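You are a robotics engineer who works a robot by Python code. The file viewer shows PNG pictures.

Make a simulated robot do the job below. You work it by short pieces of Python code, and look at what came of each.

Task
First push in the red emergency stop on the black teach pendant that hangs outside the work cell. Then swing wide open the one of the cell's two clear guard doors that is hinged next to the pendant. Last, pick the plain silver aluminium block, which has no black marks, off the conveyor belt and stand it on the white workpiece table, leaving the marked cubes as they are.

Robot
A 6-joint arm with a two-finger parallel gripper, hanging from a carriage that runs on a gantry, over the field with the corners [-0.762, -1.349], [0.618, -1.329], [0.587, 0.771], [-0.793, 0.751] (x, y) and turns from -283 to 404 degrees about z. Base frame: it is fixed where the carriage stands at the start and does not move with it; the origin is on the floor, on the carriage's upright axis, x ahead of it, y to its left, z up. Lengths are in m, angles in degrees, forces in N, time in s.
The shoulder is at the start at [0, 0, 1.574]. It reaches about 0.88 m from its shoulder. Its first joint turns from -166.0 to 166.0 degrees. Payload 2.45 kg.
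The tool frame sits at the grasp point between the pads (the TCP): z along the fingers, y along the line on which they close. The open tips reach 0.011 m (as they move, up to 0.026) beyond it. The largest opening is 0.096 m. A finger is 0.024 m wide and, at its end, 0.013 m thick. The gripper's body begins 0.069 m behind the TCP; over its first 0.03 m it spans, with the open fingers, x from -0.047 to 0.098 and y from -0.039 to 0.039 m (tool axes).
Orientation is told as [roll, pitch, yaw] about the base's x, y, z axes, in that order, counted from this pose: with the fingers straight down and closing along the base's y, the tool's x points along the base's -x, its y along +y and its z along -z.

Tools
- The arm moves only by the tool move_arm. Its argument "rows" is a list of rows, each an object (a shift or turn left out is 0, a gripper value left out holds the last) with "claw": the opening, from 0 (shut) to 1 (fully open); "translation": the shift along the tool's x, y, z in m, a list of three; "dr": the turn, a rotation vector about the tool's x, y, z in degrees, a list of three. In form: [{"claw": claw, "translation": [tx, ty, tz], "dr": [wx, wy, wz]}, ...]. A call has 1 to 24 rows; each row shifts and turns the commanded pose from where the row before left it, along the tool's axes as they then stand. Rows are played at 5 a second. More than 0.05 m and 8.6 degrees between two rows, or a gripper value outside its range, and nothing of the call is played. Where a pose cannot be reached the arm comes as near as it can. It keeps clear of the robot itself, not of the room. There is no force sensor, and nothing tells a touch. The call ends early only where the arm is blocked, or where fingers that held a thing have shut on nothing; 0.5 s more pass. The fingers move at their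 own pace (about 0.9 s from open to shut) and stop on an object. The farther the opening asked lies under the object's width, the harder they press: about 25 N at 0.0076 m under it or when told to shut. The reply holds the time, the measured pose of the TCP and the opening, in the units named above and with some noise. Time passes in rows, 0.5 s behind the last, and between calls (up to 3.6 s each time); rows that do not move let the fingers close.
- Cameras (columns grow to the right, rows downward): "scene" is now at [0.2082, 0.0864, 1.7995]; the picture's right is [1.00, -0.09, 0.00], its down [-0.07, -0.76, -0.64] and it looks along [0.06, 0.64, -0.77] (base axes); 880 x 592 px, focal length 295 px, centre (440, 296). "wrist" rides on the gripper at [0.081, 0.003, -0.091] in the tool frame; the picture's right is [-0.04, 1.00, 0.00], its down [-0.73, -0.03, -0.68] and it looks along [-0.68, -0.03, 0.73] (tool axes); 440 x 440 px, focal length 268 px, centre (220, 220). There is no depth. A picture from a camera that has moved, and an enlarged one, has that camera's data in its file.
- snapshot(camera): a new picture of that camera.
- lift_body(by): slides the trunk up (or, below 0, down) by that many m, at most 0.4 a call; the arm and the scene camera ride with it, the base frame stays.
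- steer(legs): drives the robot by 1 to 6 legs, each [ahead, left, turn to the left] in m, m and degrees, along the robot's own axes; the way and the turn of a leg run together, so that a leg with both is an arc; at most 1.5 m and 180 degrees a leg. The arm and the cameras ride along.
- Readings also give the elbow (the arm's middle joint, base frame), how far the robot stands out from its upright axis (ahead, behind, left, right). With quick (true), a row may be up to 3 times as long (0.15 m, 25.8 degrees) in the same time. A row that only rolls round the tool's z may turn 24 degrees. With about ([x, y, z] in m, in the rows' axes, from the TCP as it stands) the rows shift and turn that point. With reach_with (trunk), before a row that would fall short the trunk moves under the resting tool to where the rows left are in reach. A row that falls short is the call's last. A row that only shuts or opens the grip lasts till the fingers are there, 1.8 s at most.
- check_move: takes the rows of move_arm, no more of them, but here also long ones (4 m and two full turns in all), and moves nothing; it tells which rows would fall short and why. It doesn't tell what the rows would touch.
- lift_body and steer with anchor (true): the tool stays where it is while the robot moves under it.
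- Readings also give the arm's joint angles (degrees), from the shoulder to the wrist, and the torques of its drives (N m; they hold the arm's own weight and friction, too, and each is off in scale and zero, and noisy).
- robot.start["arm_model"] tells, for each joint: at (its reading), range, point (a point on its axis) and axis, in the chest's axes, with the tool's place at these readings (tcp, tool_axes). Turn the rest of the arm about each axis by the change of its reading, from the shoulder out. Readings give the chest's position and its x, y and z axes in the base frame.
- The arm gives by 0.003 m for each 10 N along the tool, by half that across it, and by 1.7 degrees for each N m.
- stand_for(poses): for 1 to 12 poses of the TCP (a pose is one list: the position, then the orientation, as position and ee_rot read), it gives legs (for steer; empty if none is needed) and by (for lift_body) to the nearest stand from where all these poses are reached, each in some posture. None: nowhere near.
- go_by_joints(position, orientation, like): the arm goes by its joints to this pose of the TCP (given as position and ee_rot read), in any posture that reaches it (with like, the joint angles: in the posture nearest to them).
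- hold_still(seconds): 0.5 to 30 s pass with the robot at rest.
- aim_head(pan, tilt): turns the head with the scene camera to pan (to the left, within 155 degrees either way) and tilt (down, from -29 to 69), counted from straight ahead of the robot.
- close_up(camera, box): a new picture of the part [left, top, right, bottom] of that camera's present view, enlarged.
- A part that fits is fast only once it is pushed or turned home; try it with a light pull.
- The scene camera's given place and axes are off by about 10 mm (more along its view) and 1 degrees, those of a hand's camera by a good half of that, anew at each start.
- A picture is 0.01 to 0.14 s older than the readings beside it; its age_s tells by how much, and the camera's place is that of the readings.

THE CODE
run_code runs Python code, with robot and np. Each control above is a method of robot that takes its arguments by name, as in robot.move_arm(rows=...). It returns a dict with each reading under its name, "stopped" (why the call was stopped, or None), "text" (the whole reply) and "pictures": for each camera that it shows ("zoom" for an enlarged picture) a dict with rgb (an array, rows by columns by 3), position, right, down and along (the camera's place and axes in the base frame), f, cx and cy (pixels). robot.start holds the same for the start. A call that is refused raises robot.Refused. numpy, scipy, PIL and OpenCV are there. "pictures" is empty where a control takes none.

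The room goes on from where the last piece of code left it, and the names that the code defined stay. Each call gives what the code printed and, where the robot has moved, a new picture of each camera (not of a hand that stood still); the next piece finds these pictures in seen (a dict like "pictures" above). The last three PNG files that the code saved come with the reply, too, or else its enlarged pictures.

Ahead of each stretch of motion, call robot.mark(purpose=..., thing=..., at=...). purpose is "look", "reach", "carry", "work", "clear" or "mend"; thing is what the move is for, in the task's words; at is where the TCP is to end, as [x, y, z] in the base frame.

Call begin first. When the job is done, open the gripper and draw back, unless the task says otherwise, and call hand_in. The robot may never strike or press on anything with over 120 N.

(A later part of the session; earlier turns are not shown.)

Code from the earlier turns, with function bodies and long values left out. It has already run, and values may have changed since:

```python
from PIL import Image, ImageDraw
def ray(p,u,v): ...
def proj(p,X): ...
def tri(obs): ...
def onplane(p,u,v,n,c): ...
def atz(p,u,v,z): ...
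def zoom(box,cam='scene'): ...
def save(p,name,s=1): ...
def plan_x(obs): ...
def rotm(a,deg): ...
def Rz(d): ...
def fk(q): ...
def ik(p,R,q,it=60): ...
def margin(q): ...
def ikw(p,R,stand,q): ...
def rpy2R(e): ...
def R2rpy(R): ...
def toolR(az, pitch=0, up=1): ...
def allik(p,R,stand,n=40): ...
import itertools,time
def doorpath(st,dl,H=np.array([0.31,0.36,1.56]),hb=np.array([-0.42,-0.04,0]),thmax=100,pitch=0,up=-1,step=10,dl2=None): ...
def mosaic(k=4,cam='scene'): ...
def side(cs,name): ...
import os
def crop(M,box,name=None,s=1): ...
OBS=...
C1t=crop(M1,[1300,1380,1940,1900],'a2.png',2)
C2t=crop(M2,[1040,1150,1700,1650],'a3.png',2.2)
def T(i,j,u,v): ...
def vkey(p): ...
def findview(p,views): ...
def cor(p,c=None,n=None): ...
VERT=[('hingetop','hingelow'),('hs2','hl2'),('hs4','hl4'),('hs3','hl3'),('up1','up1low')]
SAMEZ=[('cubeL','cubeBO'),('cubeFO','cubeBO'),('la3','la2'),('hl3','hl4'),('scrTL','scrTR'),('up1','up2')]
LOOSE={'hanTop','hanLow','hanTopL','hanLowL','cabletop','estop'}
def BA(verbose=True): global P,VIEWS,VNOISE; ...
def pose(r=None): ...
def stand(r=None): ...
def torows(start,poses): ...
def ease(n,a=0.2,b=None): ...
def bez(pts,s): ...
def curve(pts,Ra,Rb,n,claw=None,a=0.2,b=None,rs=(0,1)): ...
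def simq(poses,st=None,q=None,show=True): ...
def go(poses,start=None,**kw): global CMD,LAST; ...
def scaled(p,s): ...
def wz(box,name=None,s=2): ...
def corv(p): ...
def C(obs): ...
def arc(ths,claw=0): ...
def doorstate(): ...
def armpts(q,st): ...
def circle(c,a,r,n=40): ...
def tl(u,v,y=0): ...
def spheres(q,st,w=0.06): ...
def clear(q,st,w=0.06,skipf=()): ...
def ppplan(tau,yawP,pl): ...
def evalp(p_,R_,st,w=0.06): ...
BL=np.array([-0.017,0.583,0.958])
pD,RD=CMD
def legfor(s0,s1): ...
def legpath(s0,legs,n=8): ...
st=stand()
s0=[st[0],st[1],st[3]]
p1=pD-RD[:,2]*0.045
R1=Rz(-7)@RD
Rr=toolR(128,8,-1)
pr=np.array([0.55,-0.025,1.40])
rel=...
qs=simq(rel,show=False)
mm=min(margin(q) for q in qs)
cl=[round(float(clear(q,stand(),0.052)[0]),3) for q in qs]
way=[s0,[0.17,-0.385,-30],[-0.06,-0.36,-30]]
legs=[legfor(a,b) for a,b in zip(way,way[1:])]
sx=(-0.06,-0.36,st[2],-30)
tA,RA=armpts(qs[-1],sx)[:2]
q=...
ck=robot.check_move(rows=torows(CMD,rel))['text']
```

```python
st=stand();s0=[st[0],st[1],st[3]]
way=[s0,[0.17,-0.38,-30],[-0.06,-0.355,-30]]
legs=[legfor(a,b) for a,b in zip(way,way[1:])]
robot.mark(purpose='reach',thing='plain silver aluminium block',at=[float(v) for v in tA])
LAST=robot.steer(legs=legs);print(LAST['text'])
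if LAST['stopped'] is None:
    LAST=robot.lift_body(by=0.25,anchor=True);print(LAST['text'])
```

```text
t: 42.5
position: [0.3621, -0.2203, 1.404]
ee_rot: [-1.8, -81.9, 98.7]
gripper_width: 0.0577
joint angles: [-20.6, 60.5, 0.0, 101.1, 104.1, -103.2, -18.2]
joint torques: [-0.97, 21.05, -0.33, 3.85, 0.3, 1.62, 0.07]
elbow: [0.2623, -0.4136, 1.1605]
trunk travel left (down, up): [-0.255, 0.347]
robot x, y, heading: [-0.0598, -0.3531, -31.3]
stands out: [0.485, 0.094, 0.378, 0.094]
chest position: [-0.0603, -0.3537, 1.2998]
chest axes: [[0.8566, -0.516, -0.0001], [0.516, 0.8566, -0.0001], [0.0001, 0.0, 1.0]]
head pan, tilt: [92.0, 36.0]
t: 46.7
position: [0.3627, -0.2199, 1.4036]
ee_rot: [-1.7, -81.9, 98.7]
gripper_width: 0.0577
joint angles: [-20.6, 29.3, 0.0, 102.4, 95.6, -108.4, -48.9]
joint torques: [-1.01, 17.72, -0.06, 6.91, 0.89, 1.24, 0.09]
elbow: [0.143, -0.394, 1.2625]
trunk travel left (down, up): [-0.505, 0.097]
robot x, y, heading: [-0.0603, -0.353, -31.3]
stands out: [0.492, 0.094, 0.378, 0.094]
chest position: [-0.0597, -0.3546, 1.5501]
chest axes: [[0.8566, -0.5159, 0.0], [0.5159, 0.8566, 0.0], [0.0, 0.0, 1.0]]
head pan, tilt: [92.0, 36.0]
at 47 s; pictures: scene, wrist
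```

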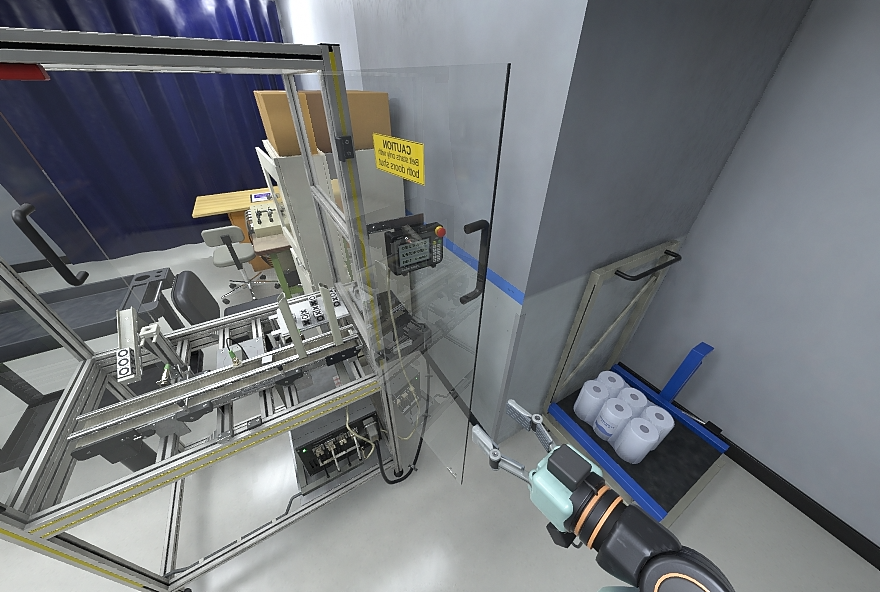

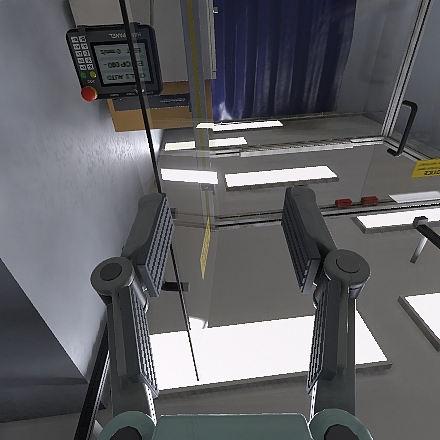

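```python
Z10=zoom([200,270,380,391])
Rg=toolR(82,75,-1);g=BL-Rg[:,2]*0.015;hov=g-Rg[:,2]*0.115
st=stand();FS=np.array([-0.06,0.255])
hrel=hov-np.r_[FS-st[:2],0]
p,R=pose()
path=curve([p,[0.2,-0.2,1.2],hrel],R,Rg,16,claw=0.62)
qs=simq(path)
print([round(float(clear(q,st)[0]),3) for q in qs])
print(robot.check_move(rows=torows(pose(),path))['text'])
s0=[st[0],st[1],st[3]];leg=legfor(s0,[*FS,st[3]]);print(leg)
for s in legpath(s0,[leg],12): print(np.round(s,2),clear(qs[-1],(s[0],s[1],st[2],s[2]))[:2])
save(Z10,'a1.png',1.5)
```

```text
[ 0.359 -0.219  1.399] [ -21.   29.    0.  103.   95. -109.  -49.] m 6 e 0.0 elb [ 0.14 -0.39  1.26] wr [ 0.38 -0.44  1.43]
[ 0.346 -0.218  1.384] [ -21.   26.    0.  106.   93. -110.  -48.] m 5 e 0.0 elb [ 0.13 -0.39  1.25] wr [ 0.37 -0.43  1.43]
[ 0.325 -0.214  1.359] [ -21.   22.    0.  111.   89. -112.  -48.] m 3 e 0.0 elb [ 0.1  -0.38  1.24] wr [ 0.35 -0.43  1.42]
[ 0.298 -0.208  1.328] [ -22.   17.    0.  117.   84. -114.  -49.] m 1 e 0.0 elb [ 0.07 -0.38  1.22] wr [ 0.32 -0.41  1.41]
[ 0.27  -0.2    1.299] [ -24.   11.    0.  123.   78. -116.  -49.] m -1 e 0.0 elb [ 0.04 -0.37  1.21] wr [ 0.28 -0.4   1.4 ]
[ 0.241 -0.191  1.271] [ -26.    5.    0.  129.   71. -116.  -51.] m -1 e 0.0 elb [ 0.01 -0.36  1.2 ] wr [ 0.25 -0.38  1.39]
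[ 0.211 -0.18   1.244] [ -30.   -1.    0.  134.   63. -116.  -52.] m -1 e 0.0 elb [-0.03 -0.36  1.2 ] wr [ 0.22 -0.36  1.37]
[ 0.181 -0.168  1.218] [ -36.   -7.    0.  138.   55. -113.  -53.] m 2 e 0.0 elb [-0.07 -0.36  1.19] wr [ 0.18 -0.33  1.36]
[ 0.15  -0.154  1.193] [ -44.  -13.    0.  141.   45. -109.  -52.] m 6 e 0.0 elb [-0.1  -0.36  1.2 ] wr [ 0.15 -0.31  1.35]
[ 0.119 -0.139  1.17 ] [ -55.  -18.    0.  143.   35. -104.  -47.] m 4 e 0.0 elb [-0.13 -0.39  1.2 ] wr [ 0.12 -0.28  1.34]
[ 0.087 -0.123  1.148] [-69. -22.   0. 143.  25. -98. -39.] m 4 e 0.0 elb [-0.14 -0.41  1.21] wr [ 0.08 -0.24  1.33]
[ 0.056 -0.106  1.128] [-84. -22.   0. 141.  15. -95. -27.] m 6 e 0.0 elb [-0.12 -0.43  1.21] wr [ 0.05 -0.21  1.32]
[ 0.024 -0.088  1.109] [-98. -20.   0. 138.   7. -96. -14.] m 9 e 0.0 elb [-0.09 -0.44  1.21] wr [ 0.02 -0.17  1.31]
[-0.001 -0.072  1.094] [-108.  -17.    0.  134.    2.  -99.   -5.] m 13 e 0.0 elb [-0.08 -0.42  1.2 ] wr [-0.01 -0.14  1.3 ]
[-0.016 -0.063  1.086] [-112.  -15.    0.  131.    0. -100.   -1.] m 15 e 0.0 elb [-0.07 -0.41  1.2 ] wr [-0.02 -0.12  1.3 ]
[-0.021 -0.06   1.084] [-114.  -14.    0.  130.   -0. -101.    1.] m 14 e 0.0 elb [-0.07 -0.4   1.2 ] wr [-0.03 -0.12  1.3 ]
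[0.104, 0.104, 0.108, 0.116, 0.129, 0.146, 0.166, 0.189, 0.215, 0.242, 0.27, 0.298, 0.327, 0.349, 0.362, 0.367]
would fall short: row 6 (row 6: joint 5 at its end (1 is at the shoulder); short by 0.03 m and 4.0 degrees; another posture of the arm reaches the last pose; with reach_with the robot looks for a place from which the rows are in reach)
[-0.3147627820809247, 0.5220504199947323, 0.0]
[ -0.06  -0.3  -31.06] (np.float64(0.35726912986026943), 'rdoor')
[ -0.06  -0.25 -31.06] (np.float64(0.3241337448687509), 'ldoor')
[ -0.06  -0.2  -31.06] (np.float64(0.27689403049897476), 'ldoor')
[ -0.06  -0.15 -31.06] (np.float64(0.22906964872347807), 'ldoor')
[ -0.06  -0.1  -31.06] (np.float64(0.18201170542702097), 'ldoor')
[ -0.06  -0.05 -31.06] (np.float64(0.1373922205671859), 'ldoor')
[ -0.06   0.   -31.06] (np.float64(0.09816015995939772), 'ldoor')
[ -0.06   0.05 -31.06] (np.float64(0.07203185320549538), 'ldoor')
[ -0.06   0.1  -31.06] (np.float64(0.06317407953344381), 'ldoor')
[ -0.06   0.15 -31.06] (np.float64(0.05641191433919502), 'ldoor')
[ -0.06   0.2  -31.06] (np.float64(0.05509257012076105), 'sensor')
[ -0.06   0.26 -31.06] (np.float64(0.016646150325065563), 'sensor')
at 47 s; pictures: scene, wrist, a1.png
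```

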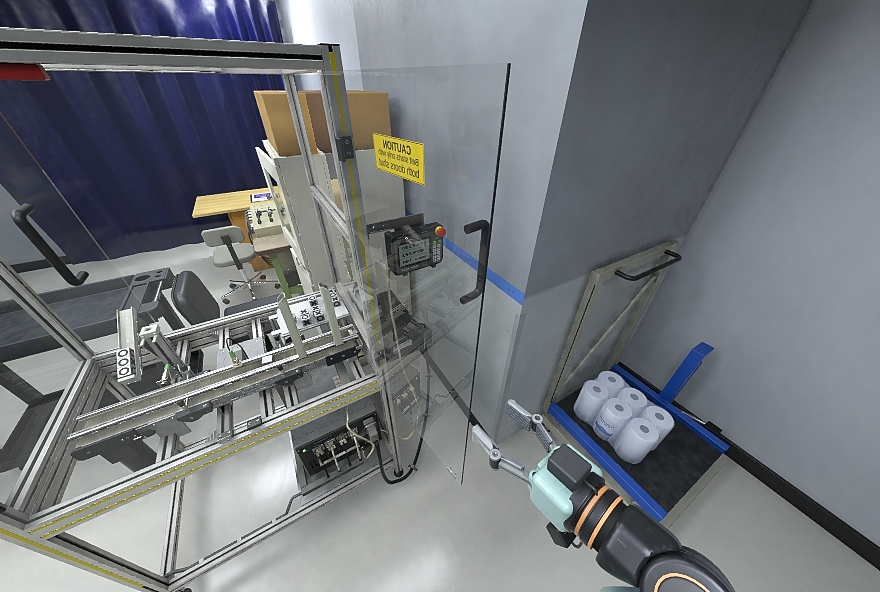

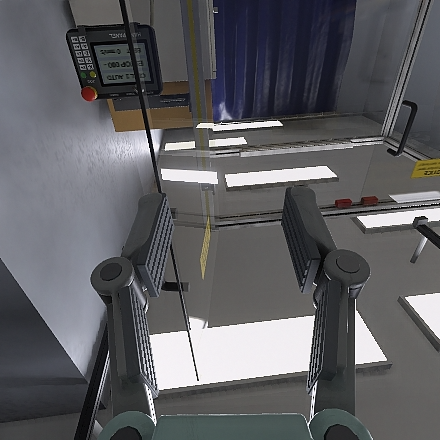

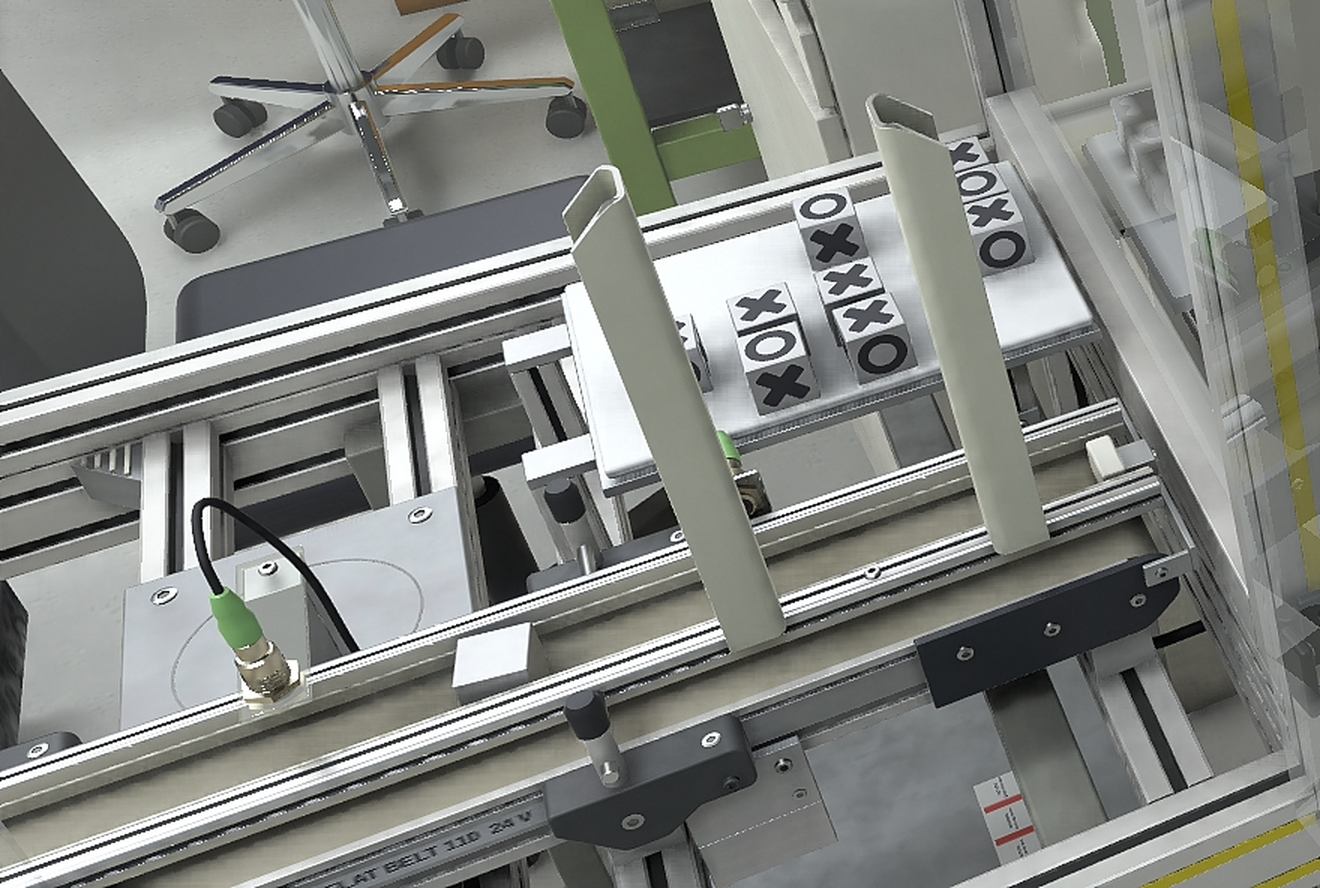

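```python
Z10s=scaled(Z10,1.5)
hov=g-Rg[:,2]*0.135+[0.007,0,0]
hrel=hov-np.r_[FS-st[:2],0]
qa,_=ikw(*pose(),st,LAST['joint angles']);qb,e=ikw(hrel,Rg,st,qs[-1]);print(qb,e)
path=[]
for s in ease(17):
    q=qa+(qb-qa)*s;q[0]=qa[0]+(qb[0]-qa[0])*s**1.5
    t,R_=armpts(q,st)[:2];path.append((t,R_,0.62))
qs=simq(path,show=False);mm=min(margin(q) for q in qs);cl=[round(float(clear(q,st)[0]),3) for q in qs];print(mm,cl)
rows=torows(pose(),path);mx=(max(np.linalg.norm(r_['translation']) for r_ in rows),max(np.linalg.norm(r_['dr']) for r_ in rows));print(mx)
ck=robot.check_move(rows=rows)['text'];print(ck)
print([round(float(clear(qb,(s[0],s[1],st[2],s[2]))[0]),3) for s in legpath(s0,[leg],12)])
if mm>4 and min(cl)>0.05 and ck.startswith('every') and mx[0]<0.05 and mx[1]<8.6:
    robot.mark(purpose='reach',thing='plain silver aluminium block',at=[float(v) for v in hov])
    go(path)
    LAST=robot.aim_head(pan=128,tilt=55);print(LAST['text'])
```

```text
[-112.1118  -13.3403    0.      133.1804    0.2588 -104.838    -0.8487] 1.1699484396065498e-06
6.65538303129226 [0.103, 0.099, 0.087, 0.068, 0.052, 0.052, 0.072, 0.1, 0.13, 0.157, 0.187, 0.226, 0.267, 0.309, 0.341, 0.357, 0.361]
(np.float64(0.047216348973882), np.float64(7.372600952525959))
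every row is in reach
[0.352, 0.331, 0.284, 0.236, 0.189, 0.145, 0.106, 0.08, 0.071, 0.063, 0.058, 0.025]
t: 51.1
position: [-0.0167, -0.0653, 1.1013]
ee_rot: [0.0, -14.7, 81.8]
gripper_width: 0.0609
joint angles: [-112.3, -13.4, 0.0, 133.1, 0.0, -104.8, -0.6]
joint torques: [-0.86, 4.89, -0.22, 8.1, -0.15, 0.62, 0.05]
elbow: [-0.0681, -0.3994, 1.1982]
joints allow a turn about the tool's z of: [170.0, -170.0]
trunk travel left (down, up): [-0.505, 0.097]
robot x, y, heading: [-0.0603, -0.353, -31.3]
stands out: [0.31, 0.158, 0.303, 0.122]
chest position: [-0.0597, -0.3547, 1.55]
chest axes: [[0.8566, -0.5159, 0.0], [0.5159, 0.8566, 0.0], [0.0, 0.0, 1.0]]
head pan, tilt: [92.0, 36.0]
t: 52.5
position: [-0.0167, -0.0653, 1.1013]
ee_rot: [0.0, -14.8, 81.8]
gripper_width: 0.0609
joint angles: [-112.3, -13.4, 0.0, 133.1, 0.0, -104.8, -0.6]
joint torques: [-0.98, 5.36, -0.2, 8.16, -0.18, 0.53, 0.07]
elbow: [-0.0681, -0.3994, 1.1982]
trunk travel left (down, up): [-0.505, 0.097]
robot x, y, heading: [-0.0603, -0.353, -31.3]
stands out: [0.286, 0.158, 0.303, 0.122]
chest position: [-0.0597, -0.3546, 1.55]
chest axes: [[0.8566, -0.5159, 0.0], [0.5159, 0.8566, 0.0], [0.0, 0.0, 1.0]]
head pan, tilt: [127.8, 54.9]
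at 53 s; pictures: scene, wrist
```

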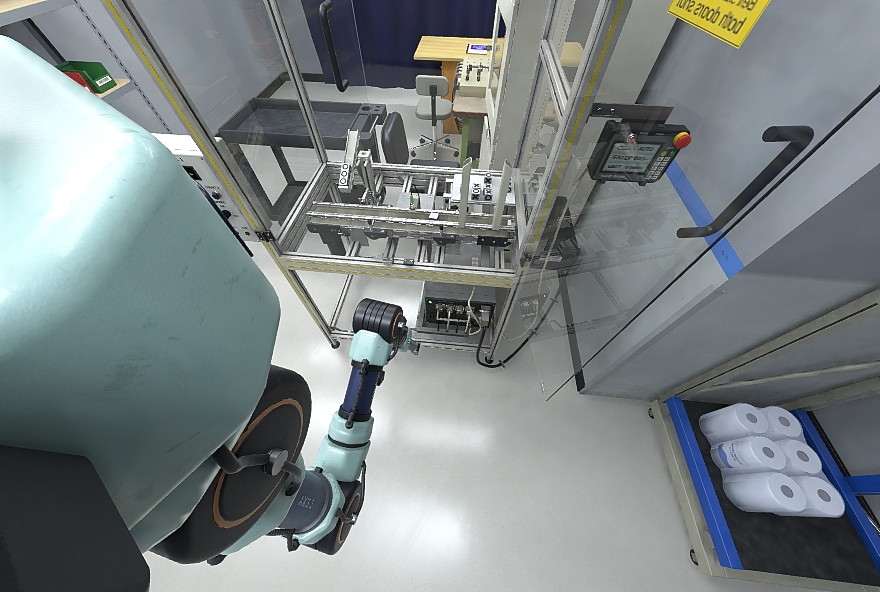

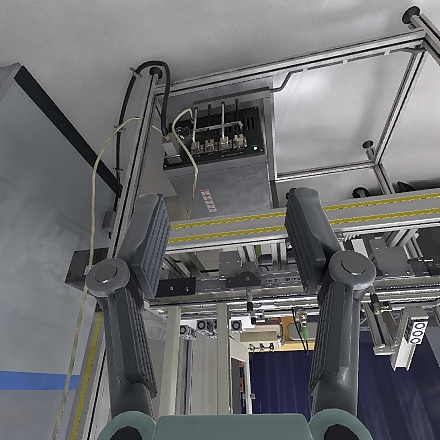

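```python
import glob
fs=sorted(glob.glob('*wrist*'));print(fs[-14:])
sc=cor(seen['scene']);st=stand()
print(sc['position'])
H=Rz(st[3])
for u,v in [(88,460),(0,448),(143,552)]:
    o,d=ray(sc,u,v);print(H.T@(o-st[:3]),H.T@d)
for f in fs[-14:]:
    im=Image.open(f);print(f,str(im.info)[:200])
```

```text
[]
[ 0.1113 -0.3744  1.7722]
[0.1567 0.0712 0.2222] [-0.6119 -0.3797 -0.6939]
[0.1567 0.0712 0.2222] [-0.6788 -0.4195 -0.6027]
[0.1567 0.0712 0.2222] [-0.425  -0.4298 -0.7967]
at 53 s; pictures: none, as the robot has not moved
```

```python
print(os.listdir('.'))
for x,y in [(-0.06,0.235),(-0.07,0.225),(-0.05,0.225),(-0.07,0.245),(-0.05,0.245)]:
    res=[]
    for tau,yaw,pl in itertools.product((15,20,24),(50,60,70),[(0.09,0.83),(0.1,0.835),(0.085,0.835)]):
        Rq=toolR(yaw,90-tau,-1);e=np.array([*pl,0.987])-Rq[:,2]*0.015
        m,c,k,q=evalp(e,Rq,(x,y,1.55,-31))
        if m>3: res.append((round(float(c),3),k,round(float(m)),tau,yaw,pl))
    res.sort(reverse=True);print(x,y,res[:3])
```

```text
['a1.png', 'now.json', '.link', 'a3.png', 'm2.png', 'a2.png', '.new', '.mark', '.shown', 'm1.png', 'printed.txt', 'pics']
-0.06 0.235 [(0.039, 'up1', 10, 15, 50, (0.085, 0.835)), (0.037, 'up1', 20, 20, 50, (0.085, 0.835)), (0.036, 'cubeL', 25, 24, 50, (0.085, 0.835))]
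-0.07 0.225 [(0.039, 'cubeL', 11, 20, 50, (0.085, 0.835)), (0.037, 'up1', 8, 20, 50, (0.1, 0.835)), (0.037, 'cubeL', 15, 20, 50, (0.09, 0.83))]
-0.05 0.225 [(0.036, 'up1', 14, 20, 50, (0.085, 0.835)), (0.036, 'up1', 5, 15, 50, (0.09, 0.83)), (0.036, 'cubeL', 20, 24, 50, (0.085, 0.835))]
-0.07 0.245 [(0.039, 'cubeL', 25, 20, 50, (0.085, 0.835)), (0.038, 'up1', 16, 15, 50, (0.085, 0.835)), (0.037, 'up1', 27, 20, 50, (0.09, 0.83))]
-0.05 0.245 [(0.036, 'cubeL', 31, 24, 50, (0.085, 0.835)), (0.034, 'cubeL', 33, 24, 50, (0.09, 0.83)), (0.033, 'up1', 26, 20, 50, (0.085, 0.835))]
at 53 s; pictures: none, as the robot has not moved
```

```python
st=stand();s0=[st[0],st[1],st[3]];leg=legfor(s0,[-0.06,0.23,st[3]])
robot.mark(purpose='reach',thing='plain silver aluminium block',at=[-0.017,0.519,1.101])
LAST=robot.steer(legs=[leg]);print(LAST['text'])
W11=wz([0,0,440,440],'a1.png')
S11=robot.snapshot(camera='scene')['pictures']['scene']
u,v=proj(cor(S11),[0.06,0.68,0.97]);Z11=zoom([int(u-100),int(v-67),int(u+100),int(v+68)]);save(Z11,'a2.png',1.5);Z11=scaled(Z11,1.5)
u,v=proj(cor(W11),[-0.017,0.583,0.965])/2;W11b=wz([int(u-60),int(v-60),int(u+60),int(v+60)],'a3.png')
```

```text
t: 55.9
position: [-0.0127, 0.5195, 1.1021]
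ee_rot: [-0.2, -14.8, 82.2]
gripper_width: 0.0609
joint angles: [-112.3, -13.4, 0.0, 133.1, 0.0, -104.8, -0.6]
joint torques: [-0.9, 4.73, -0.12, 8.36, -0.17, 0.63, 0.08]
elbow: [-0.0661, 0.1835, 1.1963]
trunk travel left (down, up): [-0.504, 0.098]
robot x, y, heading: [-0.0579, 0.2266, -30.7]
stands out: [0.286, 0.158, 0.303, 0.122]
chest position: [-0.0547, 0.2304, 1.5506]
chest axes: [[0.86, -0.5103, 0.0], [0.5103, 0.86, -0.0001], [0.0, 0.0001, 1.0]]
head pan, tilt: [127.9, 54.9]
at 56 s; pictures: scene, wrist, a1.png, a2.png, a3.png
```

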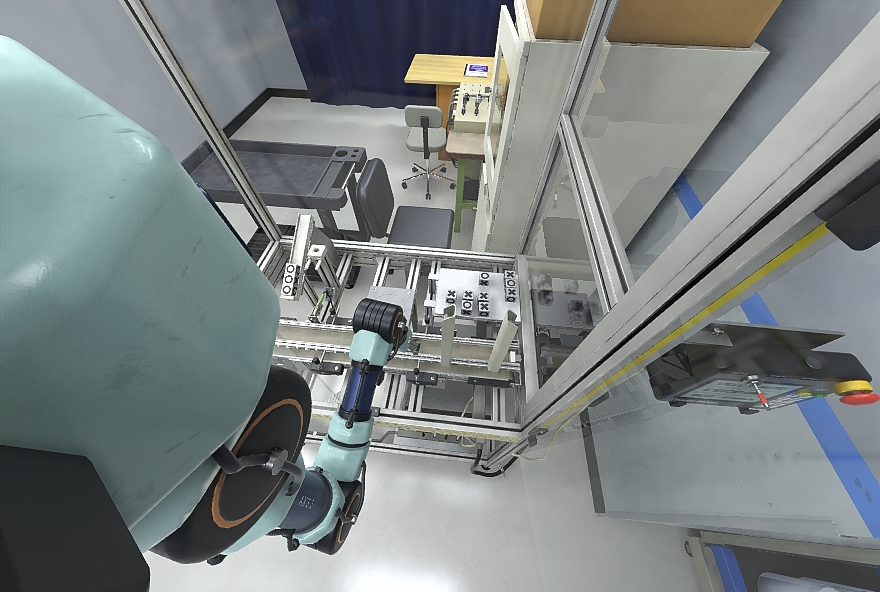

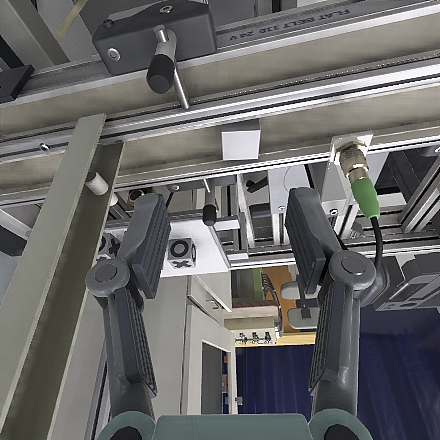

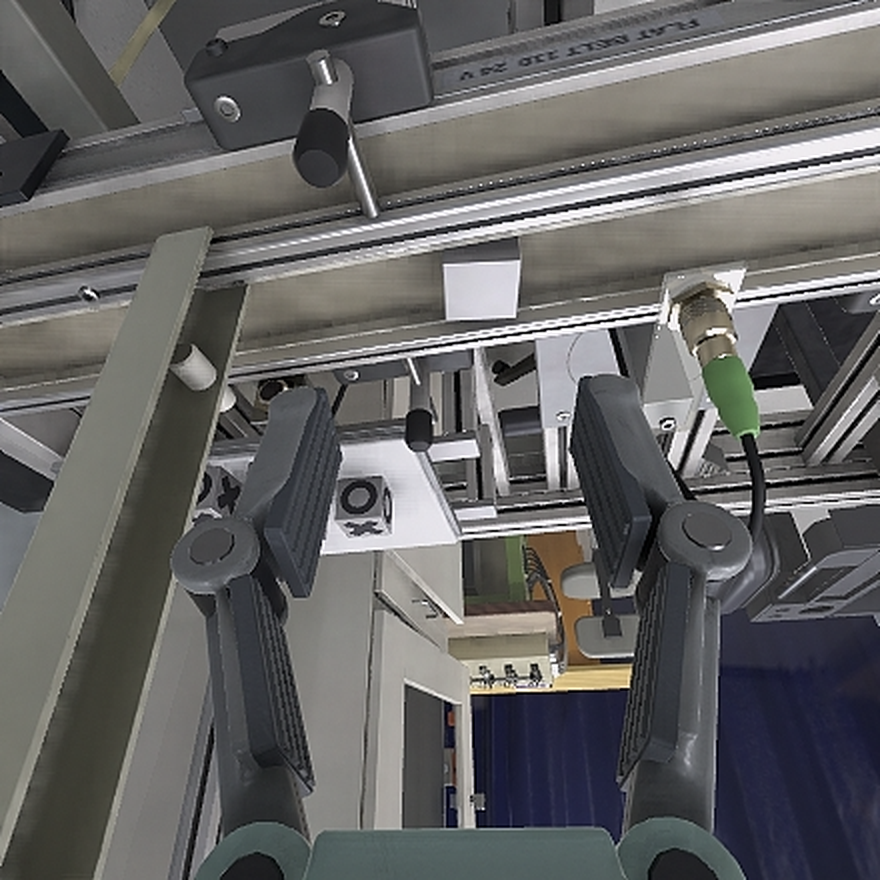

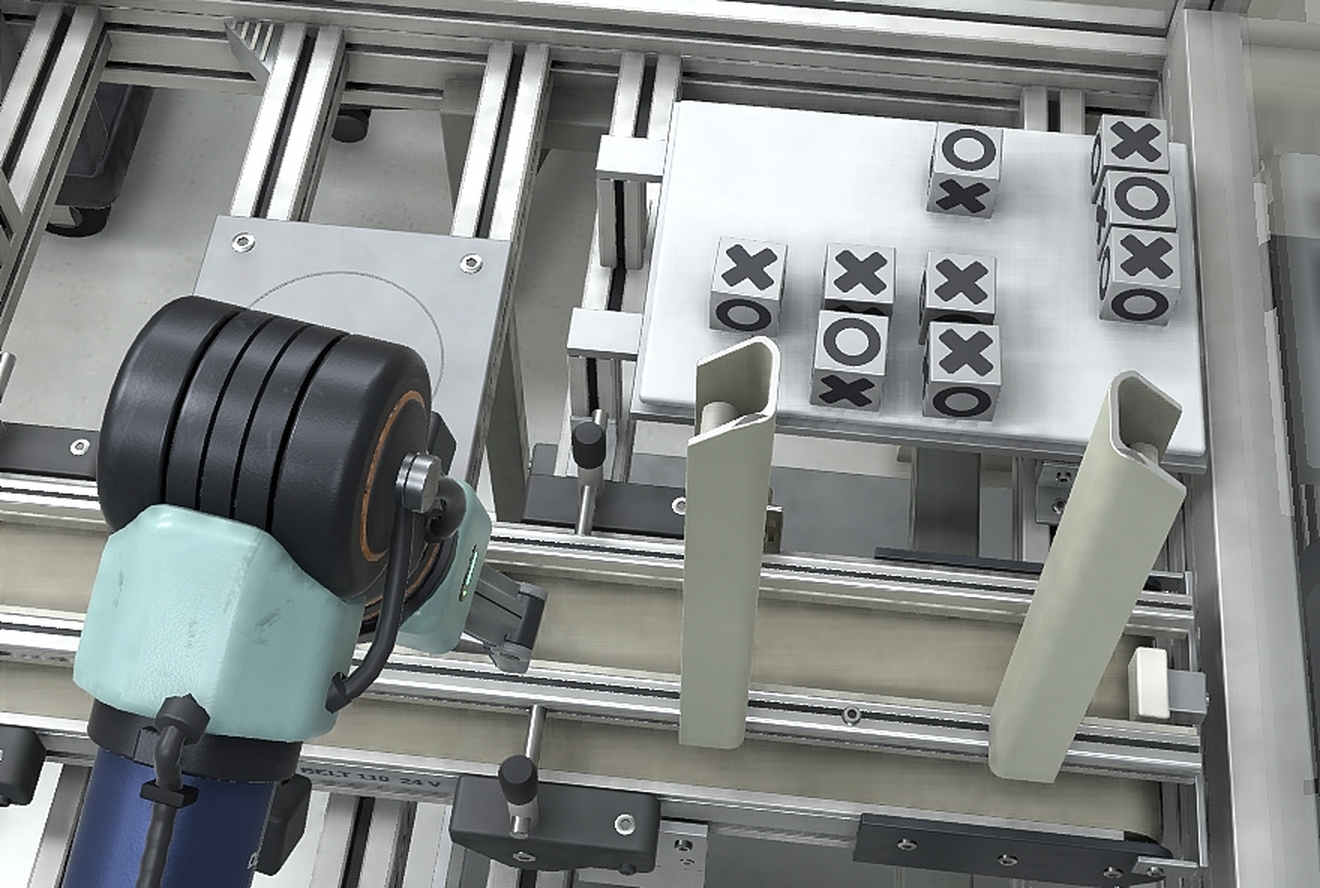

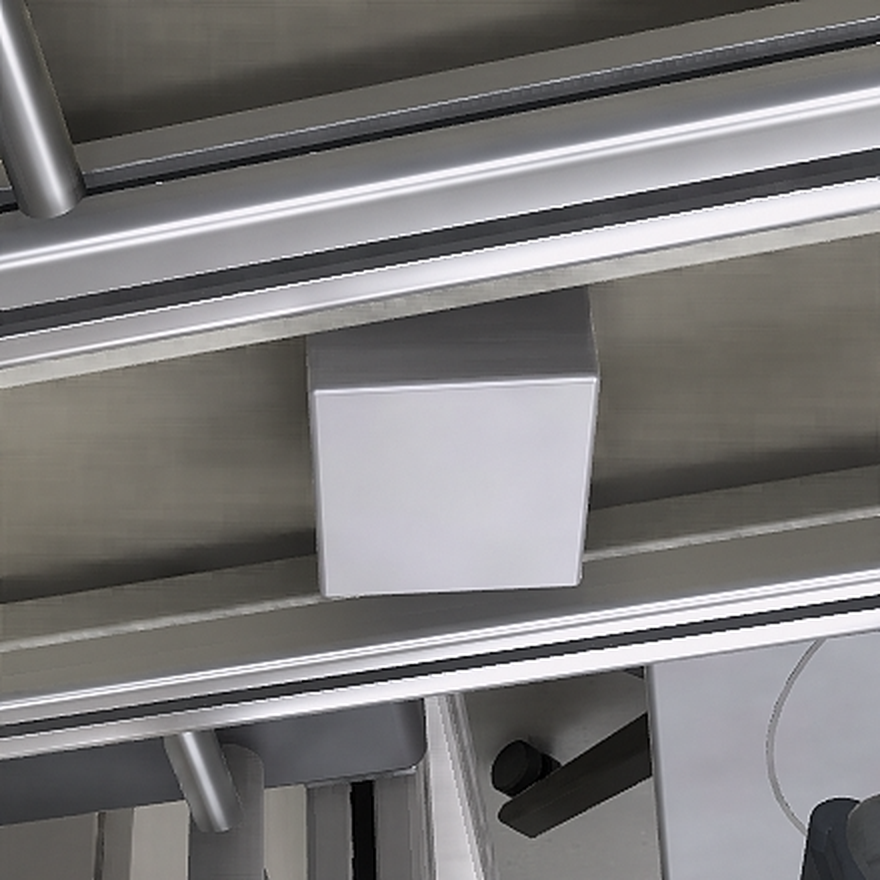

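```python
for k,uv in {'blkFR':(314,391),'blkFL':(599,376),'blkBL':(582,585),'blkBR':(324,598)}.items(): OBS[k].append((W11b,*uv))
for k,uv in {'clampscrew':(226,110),'railscrew':(88,294),'sensorscrew':(668,425),'plate1':(563,416)}.items(): OBS[k].append((W11,*uv))
for k,uv in {'cubeL':(750,267),'cubeFO':(852,341),'cubeBO':(968,149),'tabBL':(678,101),'plate1':(471,263),'railscrew':(852,714),'clampscrew':(625,824),'up1':(689,445),'up1b':(697,363),'up2':(1186,488),'up1low':(680,744),'ps1':(908,845),'ps2':(1007,861)}.items(): OBS[k].append((Z11,*uv))
for k,uv in {'cubeFO':(771,343),'cubeBO':(823,206),'plate1':(420,514),'railscrew':(872,572),'clampscrew':(711,740),'up1':(571,253),'sensorscrew':(267,568),'ps1':(965,654),'ps2':(1051,630),'blkFL':(453,688),'blkFR':(527,670),'blkBR':(530,622),'blkBL':(457,640)}.items(): OBS[k].append((Z10s,*uv))
OBS['blkBRlow']=[(C2t,638,508),(C1t,417,679)];VERT.append(('blkBR','blkBRlow'))
OBS['knob']=[(C1t,405,862),(C2t,586,584),(W11,318,166),(Z11,517,771),(Z10s,584,703)];LOOSE.add('knob')
SAMEZ+= [('blkFL','blkFR'),('blkFL','blkBR'),('blkFL','blkBL')]
BA(['blkFL','blkFR','blkBR','blkBL','blkBRlow','cubeL','cubeFO','cubeBO','tabBL','railscrew','up1','up1b','knob','sensortop','clampscrew'])
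z=corv(Z11)
a=atz(z,712,291,P['cubeL'][2]);b=atz(z,780,297,P['cubeL'][2]);print('cube edge',a,b,np.linalg.norm(a-b),'foot',onplane(z,709,328,[0,1,0],a[1]),onplane(z,776,335,[0,1,0],b[1]))
a=atz(z,932,172,P['cubeL'][2]);print(a,onplane(z,927,210,[0,1,0],a[1]))
w=corv(W11b)
print('rail near inner',atz(w,440,300,0.967),'far inner top',atz(w,150,688,0.967))
cs=np.array([P[k] for k in ['blkFL','blkFR','blkBR','blkBL']]);print(cs.mean(0),[ (np.linalg.norm(cs[(i+1)%4]-cs[i]),np.degrees(np.arctan2(*(cs[(i+1)%4]-cs[i])[1::-1]))) for i in range(4)])
print(VNOISE[findview(W11,VIEWS)],VNOISE[findview(Z11,VIEWS)])
```

```text
cost 75.25638725249175 n 273
scene [ 0.0284  0.5232 -0.0495] [ 0.0091 -0.004  -0.0029] sd [0.0559 0.0605 0.0584] [0.0009 0.001  0.0011]
wrist [-0.3414 -0.5754  0.4354] [-0.0018 -0.0122  0.    ] sd [0.138  0.1348 0.12  ] [0.0009 0.0011 0.0008]
blkFL [-0.0365  0.5691  0.9738] [0.0008 0.001  0.0012] [1.4 1.2 1.8 0.4 0.3]
blkFR [-0.0037  0.565   0.9736] [0.0008 0.001  0.0012] [0.9 0.3 1.5 0.1 0.9]
blkBR [0.001  0.5976 0.9743] [0.0008 0.0011 0.0012] [0.  0.8 0.6 0.2 0.3]
blkBL [-0.0323  0.6024  0.9738] [0.0008 0.0012 0.0013] [1.7 0.6 0.9 0.3 0.4]
cubeL [0.0935 0.7616 1.0066] [0.0009 0.0015 0.0016] [0.4 0.2 0.4 0.3]
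cubeFO [0.1458 0.7244 1.0067] [0.0009 0.0014 0.0015] [0.5 0.1 1.  0.6 1.3]
cubeBO [0.1966 0.8488 1.0066] [0.0009 0.0016 0.0015] [0.2 0.2 0.3 0.5 0.2]
tabBL [0.0431 0.8931 0.9701] [0.0012 0.0026 0.0026] [1.  0.1 0.7 0.4]
railscrew [0.1599 0.5529 0.9707] [0.0007 0.001  0.0013] [1.  0.2 0.5 1.4 0.5 0.2]
clampscrew [0.0666 0.5003 0.9473] [0.0008 0.0009 0.0013] [0.4 0.5 0.5 0.5 0.3 0.7]
up1 [0.0867 0.5313 1.2247] [0.0008 0.001  0.0011] [1.9 0.5 2.9 0.5 0.8]
up1b [0.0858 0.5632 1.2249] [0.0008 0.0012 0.0014] [0.7 0.3 0.8 0.4]
sensortop [-0.1056  0.5873  1.0608] [0.0014 0.0018 0.0022] [0.8 0.2 1.4]
blkBRlow [0.0006 0.5972 0.944 ] [0.0009 0.0012 0.0017] [1.7 1.9]
knob [0.023  0.4981 1.0015] [0.0012 0.0019 0.0031] [0.2 0.1 0.1 0.3 0.4]
cube edge [0.0765 0.745  1.0066] [0.1093 0.7456 1.0066] 0.03285346613927644 foot [0.0758 0.745  0.9744] [0.1091 0.7456 0.9735]
[0.1787 0.8316 1.0066] [0.1798 0.8316 0.9752]
rail near inner [-0.0194  0.5605  0.967 ] far inner top [0.0299 0.6178 0.967 ]
[-0.0179  0.5835  0.9739] [(np.float64(0.033045269450650325), np.float64(-7.1916483464166765)), (np.float64(0.03297346583888935), np.float64(81.85669258200188)), (np.float64(0.033629571690081225), np.float64(171.78658300274557)), (np.float64(0.03356150715017787), np.float64(-97.14446222355703))]
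[-0.      0.0003 -0.0003 -0.0002 -0.0005  0.0004] [-0.0001  0.0007  0.0009 -0.      0.0002 -0.0001]
at 56 s; pictures: none, as the robot has not moved
```

```python
BL=np.array([-0.0179,0.5835,0.9575])
Rg=toolR(82.3,75,-1);g=BL-Rg[:,2]*0.0185+np.array([0.0011,0.005,0])
p,R=pose()
path=curve([p,g-Rg[:,2]*0.10,g-Rg[:,2]*0.07,g],R,Rg,10,claw=(0.6,0.54),a=0.25,b=0.5)
qs=simq(path,show=False);print(min(margin(q) for q in qs),[(round(float(clear(q,stand(),0.055)[0]),3),clear(q,stand(),0.055)[1]) for q in qs])
robot.mark(purpose='reach',thing='plain silver aluminium block',at=[float(v) for v in g])
go(path);print(g-pose()[0])
if LAST['stopped'] is None and np.linalg.norm(g-pose()[0])<0.004:
    go([(g,Rg,0)],start=CMD)
W12=wz([110,110,330,330],'a1.png')
```

```text
10.72563961540898 [(0.041, 'sensor'), (0.033, 'sensor'), (0.023, 'sensor'), (0.019, 'sensor'), (0.018, 'sensor'), (0.018, 'sensor'), (0.018, 'sensor'), (0.018, 'sensor'), (0.019, 'sensor'), (0.019, 'sensor')]
t: 58.2
position: [-0.0186, 0.5845, 0.9745]
ee_rot: [0.0, -15.2, 82.2]
gripper_width: 0.0536
joint angles: [-115.0, -7.2, 0.0, 103.0, -0.6, -80.6, 2.2]
joint torques: [-0.87, 8.05, -0.22, 8.64, -0.2, 0.62, 0.05]
elbow: [-0.0591, 0.2231, 1.1944]
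joints allow a turn about the tool's z of: [170.0, -170.0]
trunk travel left (down, up): [-0.504, 0.098]
robot x, y, heading: [-0.0579, 0.227, -30.7]
stands out: [0.286, 0.193, 0.355, 0.094]
chest position: [-0.0547, 0.2308, 1.5506]
chest axes: [[0.86, -0.5103, 0.0], [0.5103, 0.86, 0.0], [0.0, 0.0, 1.0]]
head pan, tilt: [127.9, 54.9]
[ 0.0012 -0.0007  0.0009]
t: 59.2
position: [-0.0184, 0.5844, 0.9746]
ee_rot: [-0.1, -15.2, 82.2]
gripper_width: 0.034
joint angles: [-115.1, -7.2, 0.0, 103.0, -0.7, -80.6, 2.2]
joint torques: [-0.94, 7.98, -0.16, 8.5, -0.18, 0.59, 0.08]
elbow: [-0.0591, 0.2231, 1.1944]
joints allow a turn about the tool's z of: [170.0, -170.0]
trunk travel left (down, up): [-0.504, 0.098]
robot x, y, heading: [-0.0579, 0.227, -30.7]
stands out: [0.286, 0.184, 0.352, 0.094]
chest position: [-0.0547, 0.2308, 1.5506]
chest axes: [[0.86, -0.5103, 0.0], [0.5103, 0.86, 0.0], [0.0, 0.0, 1.0]]
head pan, tilt: [127.9, 54.9]
at 59 s; pictures: scene, wrist, a1.png
```

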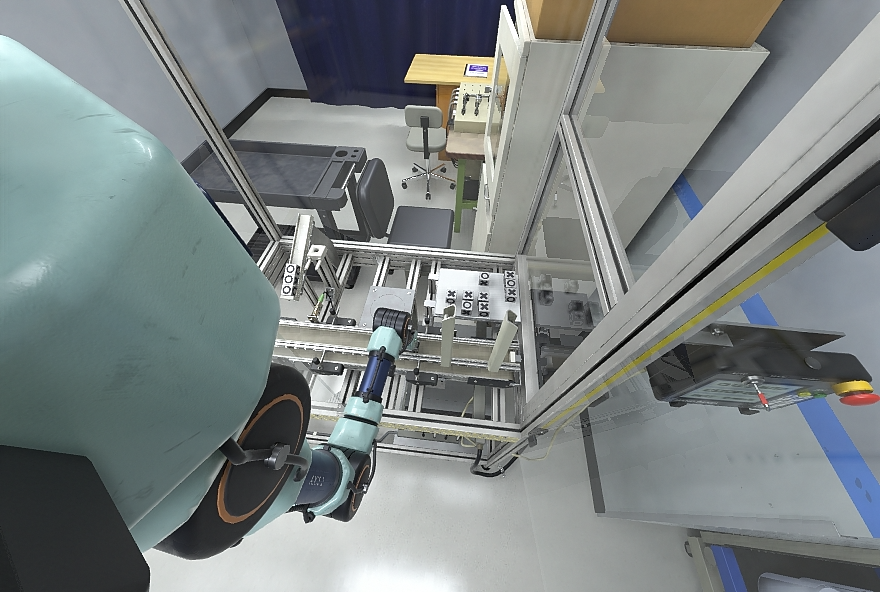

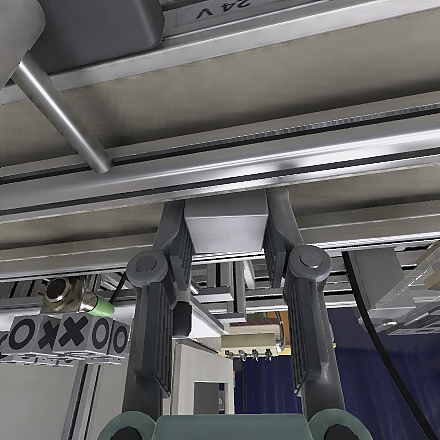

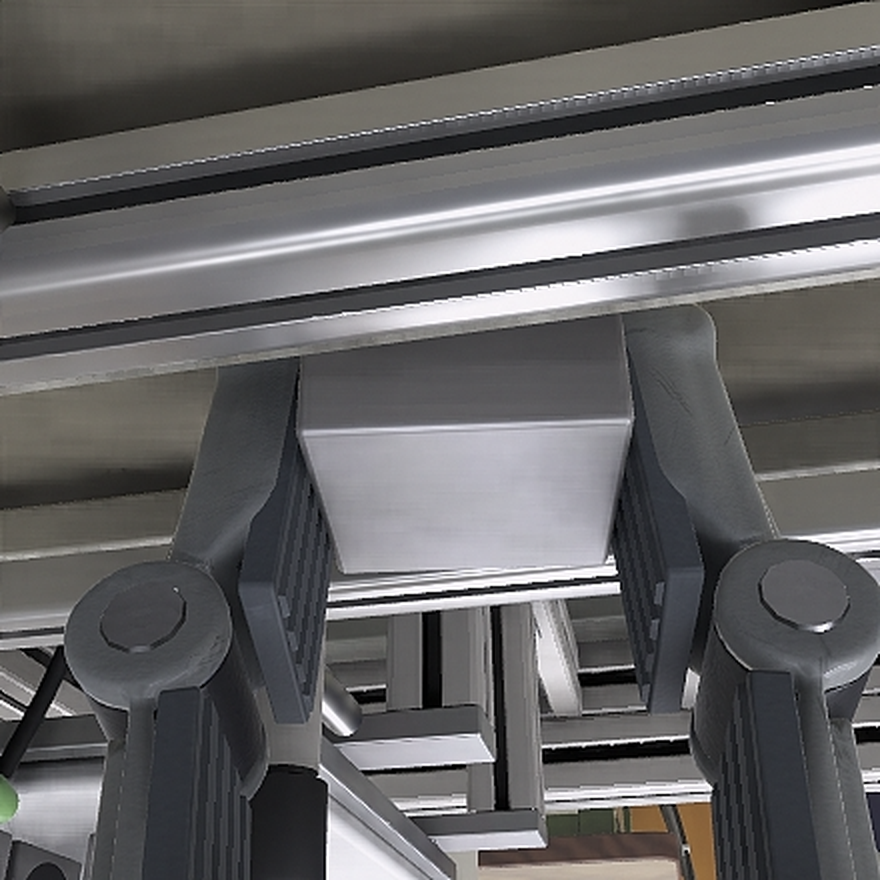

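```python
st=stand();pg,Rgm=pose()
Bt=Rg.T@(BL-pg)
res=[]
for yaw,x,y in itertools.product((45,50,55,60,70,82),(0.08,0.09,0.1),(0.825,0.835,0.845)):
    Rq=toolR(yaw,75,-1);e=np.array([x,y,0.9905])-Rq@Bt
    m,c,k,q=evalp(e,Rq,st)
    if m>3: res.append((round(float(c),3),k,round(float(m)),yaw,x,y))
res.sort(reverse=True);print(res[:14])
Rq=toolR(55,75,-1);PL=np.array([0.088,0.832,0.9905]);e=PL-Rq@Bt
up=pg+[0,0,0.045]
path=[(pg+[0,0,0.005],Rg,0),(pg+[0,0,0.02],Rg,0),(up,Rg,0)]+curve([up,pg+[0,0.005,0.15],[0.02,0.79,1.11],e+[0,0,0.10],e+[0,0,0.035]],Rg,Rq,15,claw=0,a=0.01,b=0.4,rs=(0.1,0.85))
qs=simq(path)
print([(round(float(clear(q,st,0.034)[0]),3),clear(q,st,0.034)[1]) for q in qs])
print(robot.check_move(rows=torows((pg,Rg),path+[(e,Rq,0)]))['text'])
```

```text
[(0.045, 'up1', 6, 50, 0.08, 0.835), (0.04, 'up1', 8, 55, 0.08, 0.835), (0.039, 'up1', 13, 45, 0.08, 0.825), (0.037, 'up1', 6, 55, 0.09, 0.835), (0.036, 'up1', 3, 55, 0.1, 0.835), (0.035, 'up1', 15, 50, 0.08, 0.825), (0.035, 'up1', 12, 45, 0.09, 0.825), (0.035, 'up1', 10, 60, 0.08, 0.835), (0.032, 'up1', 8, 60, 0.09, 0.835), (0.031, 'up1', 17, 55, 0.08, 0.825), (0.031, 'up1', 10, 45, 0.1, 0.825), (0.03, 'up1', 14, 50, 0.09, 0.825), (0.03, 'up1', 6, 60, 0.1, 0.835), (0.028, 'up1', 18, 60, 0.08, 0.825)]
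[-0.018  0.584  0.98 ] [-115.   -7.    0.  104.   -1.  -82.    2.] m 33 e 0.0 elb [-0.06  0.22  1.19] wr [-0.03  0.53  1.19]
[-0.018  0.584  0.995] [-115.   -7.    0.  107.   -1.  -84.    2.] m 31 e 0.0 elb [-0.06  0.22  1.19] wr [-0.03  0.53  1.21]
[-0.018  0.584  1.02 ] [-115.   -7.    0.  111.   -1.  -89.    2.] m 26 e 0.0 elb [-0.06  0.23  1.19] wr [-0.03  0.53  1.23]
[-0.017  0.592  1.047] [-115.   -5.    0.  114.   -1.  -94.    2.] m 21 e 0.0 elb [-0.05  0.24  1.19] wr [-0.02  0.53  1.26]
[-0.013  0.61   1.068] [-115.   -1.    0.  114.   -1.  -98.    4.] m 17 e 0.0 elb [-0.05  0.26  1.2 ] wr [-0.02  0.55  1.28]
[-0.007  0.633  1.083] [-115.    4.    0.  112.   -2. -101.    7.] m 14 e 0.0 elb [-0.05  0.29  1.2 ] wr [-0.02  0.58  1.3 ]
[-0.     0.659  1.093] [-115.    8.    0.  108.   -3. -101.    9.] m 14 e 0.0 elb [-0.05  0.32  1.21] wr [-0.02  0.6   1.31]
[0.008 0.686 1.099] [-114.   13.    0.  103.   -3. -101.   12.] m 14 e 0.0 elb [-0.04  0.34  1.21] wr [-0.01  0.63  1.31]
[0.018 0.712 1.102] [-114.   17.    0.   97.   -4. -100.   14.] m 15 e 0.0 elb [-0.04  0.37  1.22] wr [-0.    0.66  1.32]
[0.028 0.739 1.103] [-113.   22.    0.   91.   -5.  -98.   17.] m 17 e 0.0 elb [-0.03  0.39  1.24] wr [0.   0.69 1.32]
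[0.04  0.765 1.102] [-113.   26.    0.   83.   -5.  -95.   19.] m 20 e 0.0 elb [-0.03  0.42  1.25] wr [0.01 0.71 1.32]
[0.054 0.789 1.097] [-112.   31.    0.   75.   -6.  -92.   22.] m 23 e 0.0 elb [-0.02  0.44  1.27] wr [0.02 0.74 1.31]
[0.067 0.81  1.089] [-111.   35.    0.   66.   -6.  -87.   24.] m 28 e 0.0 elb [-0.02  0.46  1.28] wr [0.03 0.76 1.3 ]
[0.078 0.824 1.077] [-110.   39.    0.   57.   -6.  -82.   25.] m 33 e 0.0 elb [-0.01  0.48  1.3 ] wr [0.05 0.78 1.29]
[0.085 0.831 1.063] [-110.   41.    0.   51.   -6.  -78.   25.] m 37 e 0.0 elb [-0.01  0.48  1.31] wr [0.05 0.78 1.28]
[0.087 0.833 1.052] [-110.   42.    0.   47.   -6.  -75.   25.] m 40 e 0.0 elb [-0.    0.49  1.31] wr [0.05 0.79 1.27]
[0.088 0.833 1.045] [-110.   42.    0.   45.   -6.  -73.   25.] m 42 e 0.0 elb [-0.    0.49  1.31] wr [0.06 0.79 1.26]
[0.088 0.833 1.043] [-109.   42.    0.   44.   -6.  -73.   25.] m 42 e 0.0 elb [-0.    0.49  1.31] wr [0.06 0.79 1.26]
[(0.019, 'sensor'), (0.019, 'sensor'), (0.023, 'sensor'), (0.03, 'sensor'), (0.034, 'sensor'), (0.042, 'sensor'), (0.047, 'ldoor'), (0.046, 'ldoor'), (0.044, 'ldoor'), (0.048, 'ldoor'), (0.049, 'up1'), (0.044, 'up1'), (0.04, 'up1'), (0.037, 'up1'), (0.035, 'up1'), (0.033, 'up1'), (0.033, 'up1'), (0.032, 'up1')]
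every row is in reach
at 59 s; pictures: scene, wrist
```

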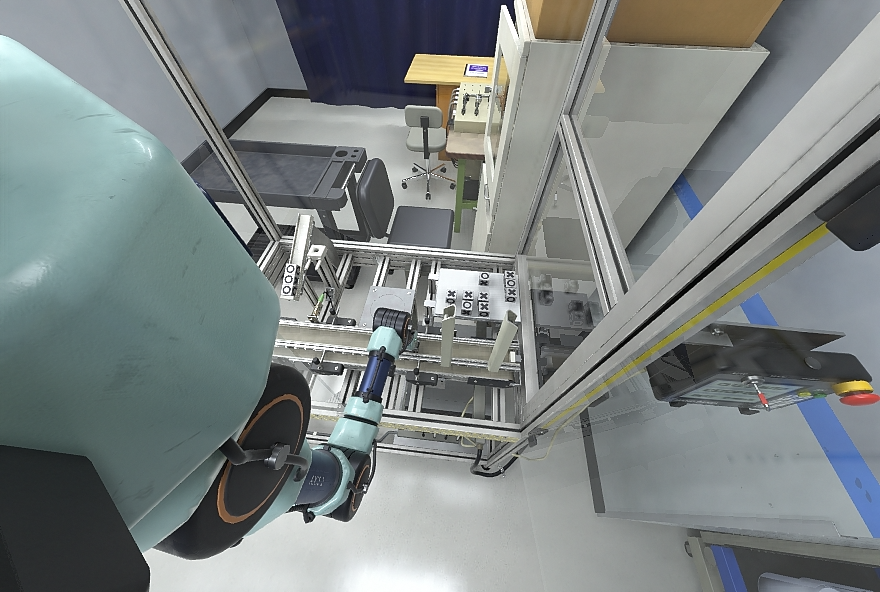

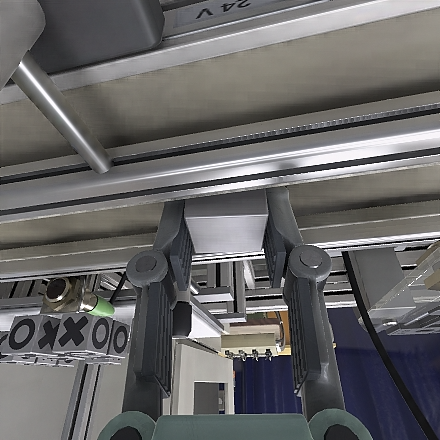

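```python
robot.mark(purpose='carry',thing='plain silver aluminium block',at=[float(v) for v in e])
go(path,start=(pg,Rg));print(CMD[0]-pose()[0])
W13=wz([0,0,440,440],'a1.png');W13b=wz([130,110,330,310],'a3.png')
Z13=zoom([390,230,550,338]);save(Z13,'a2.png',1.5);Z13=scaled(Z13,1.5)
```

```text
t: 63.2
position: [0.088, 0.8324, 1.043]
ee_rot: [0.4, -15.0, 55.2]
gripper_width: 0.034
joint angles: [-109.3, 41.9, 0.0, 44.8, -5.9, -72.8, 24.3]
joint torques: [-0.74, 23.15, -0.22, 8.86, -0.29, 0.65, 0.02]
elbow: [-0.0059, 0.4912, 1.3105]
joints allow a turn about the tool's z of: [140.0, -190.0]
trunk travel left (down, up): [-0.504, 0.098]
robot x, y, heading: [-0.0579, 0.227, -30.7]
stands out: [0.286, 0.235, 0.616, 0.094]
chest position: [-0.0547, 0.2307, 1.5506]
chest axes: [[0.86, -0.5103, 0.0], [0.5103, 0.86, -0.0001], [0.0, 0.0001, 1.0]]
head pan, tilt: [127.9, 54.9]
[-0.      0.0006 -0.0004]
at 63 s; pictures: scene, wrist, a1.png, a3.png, a2.png
```

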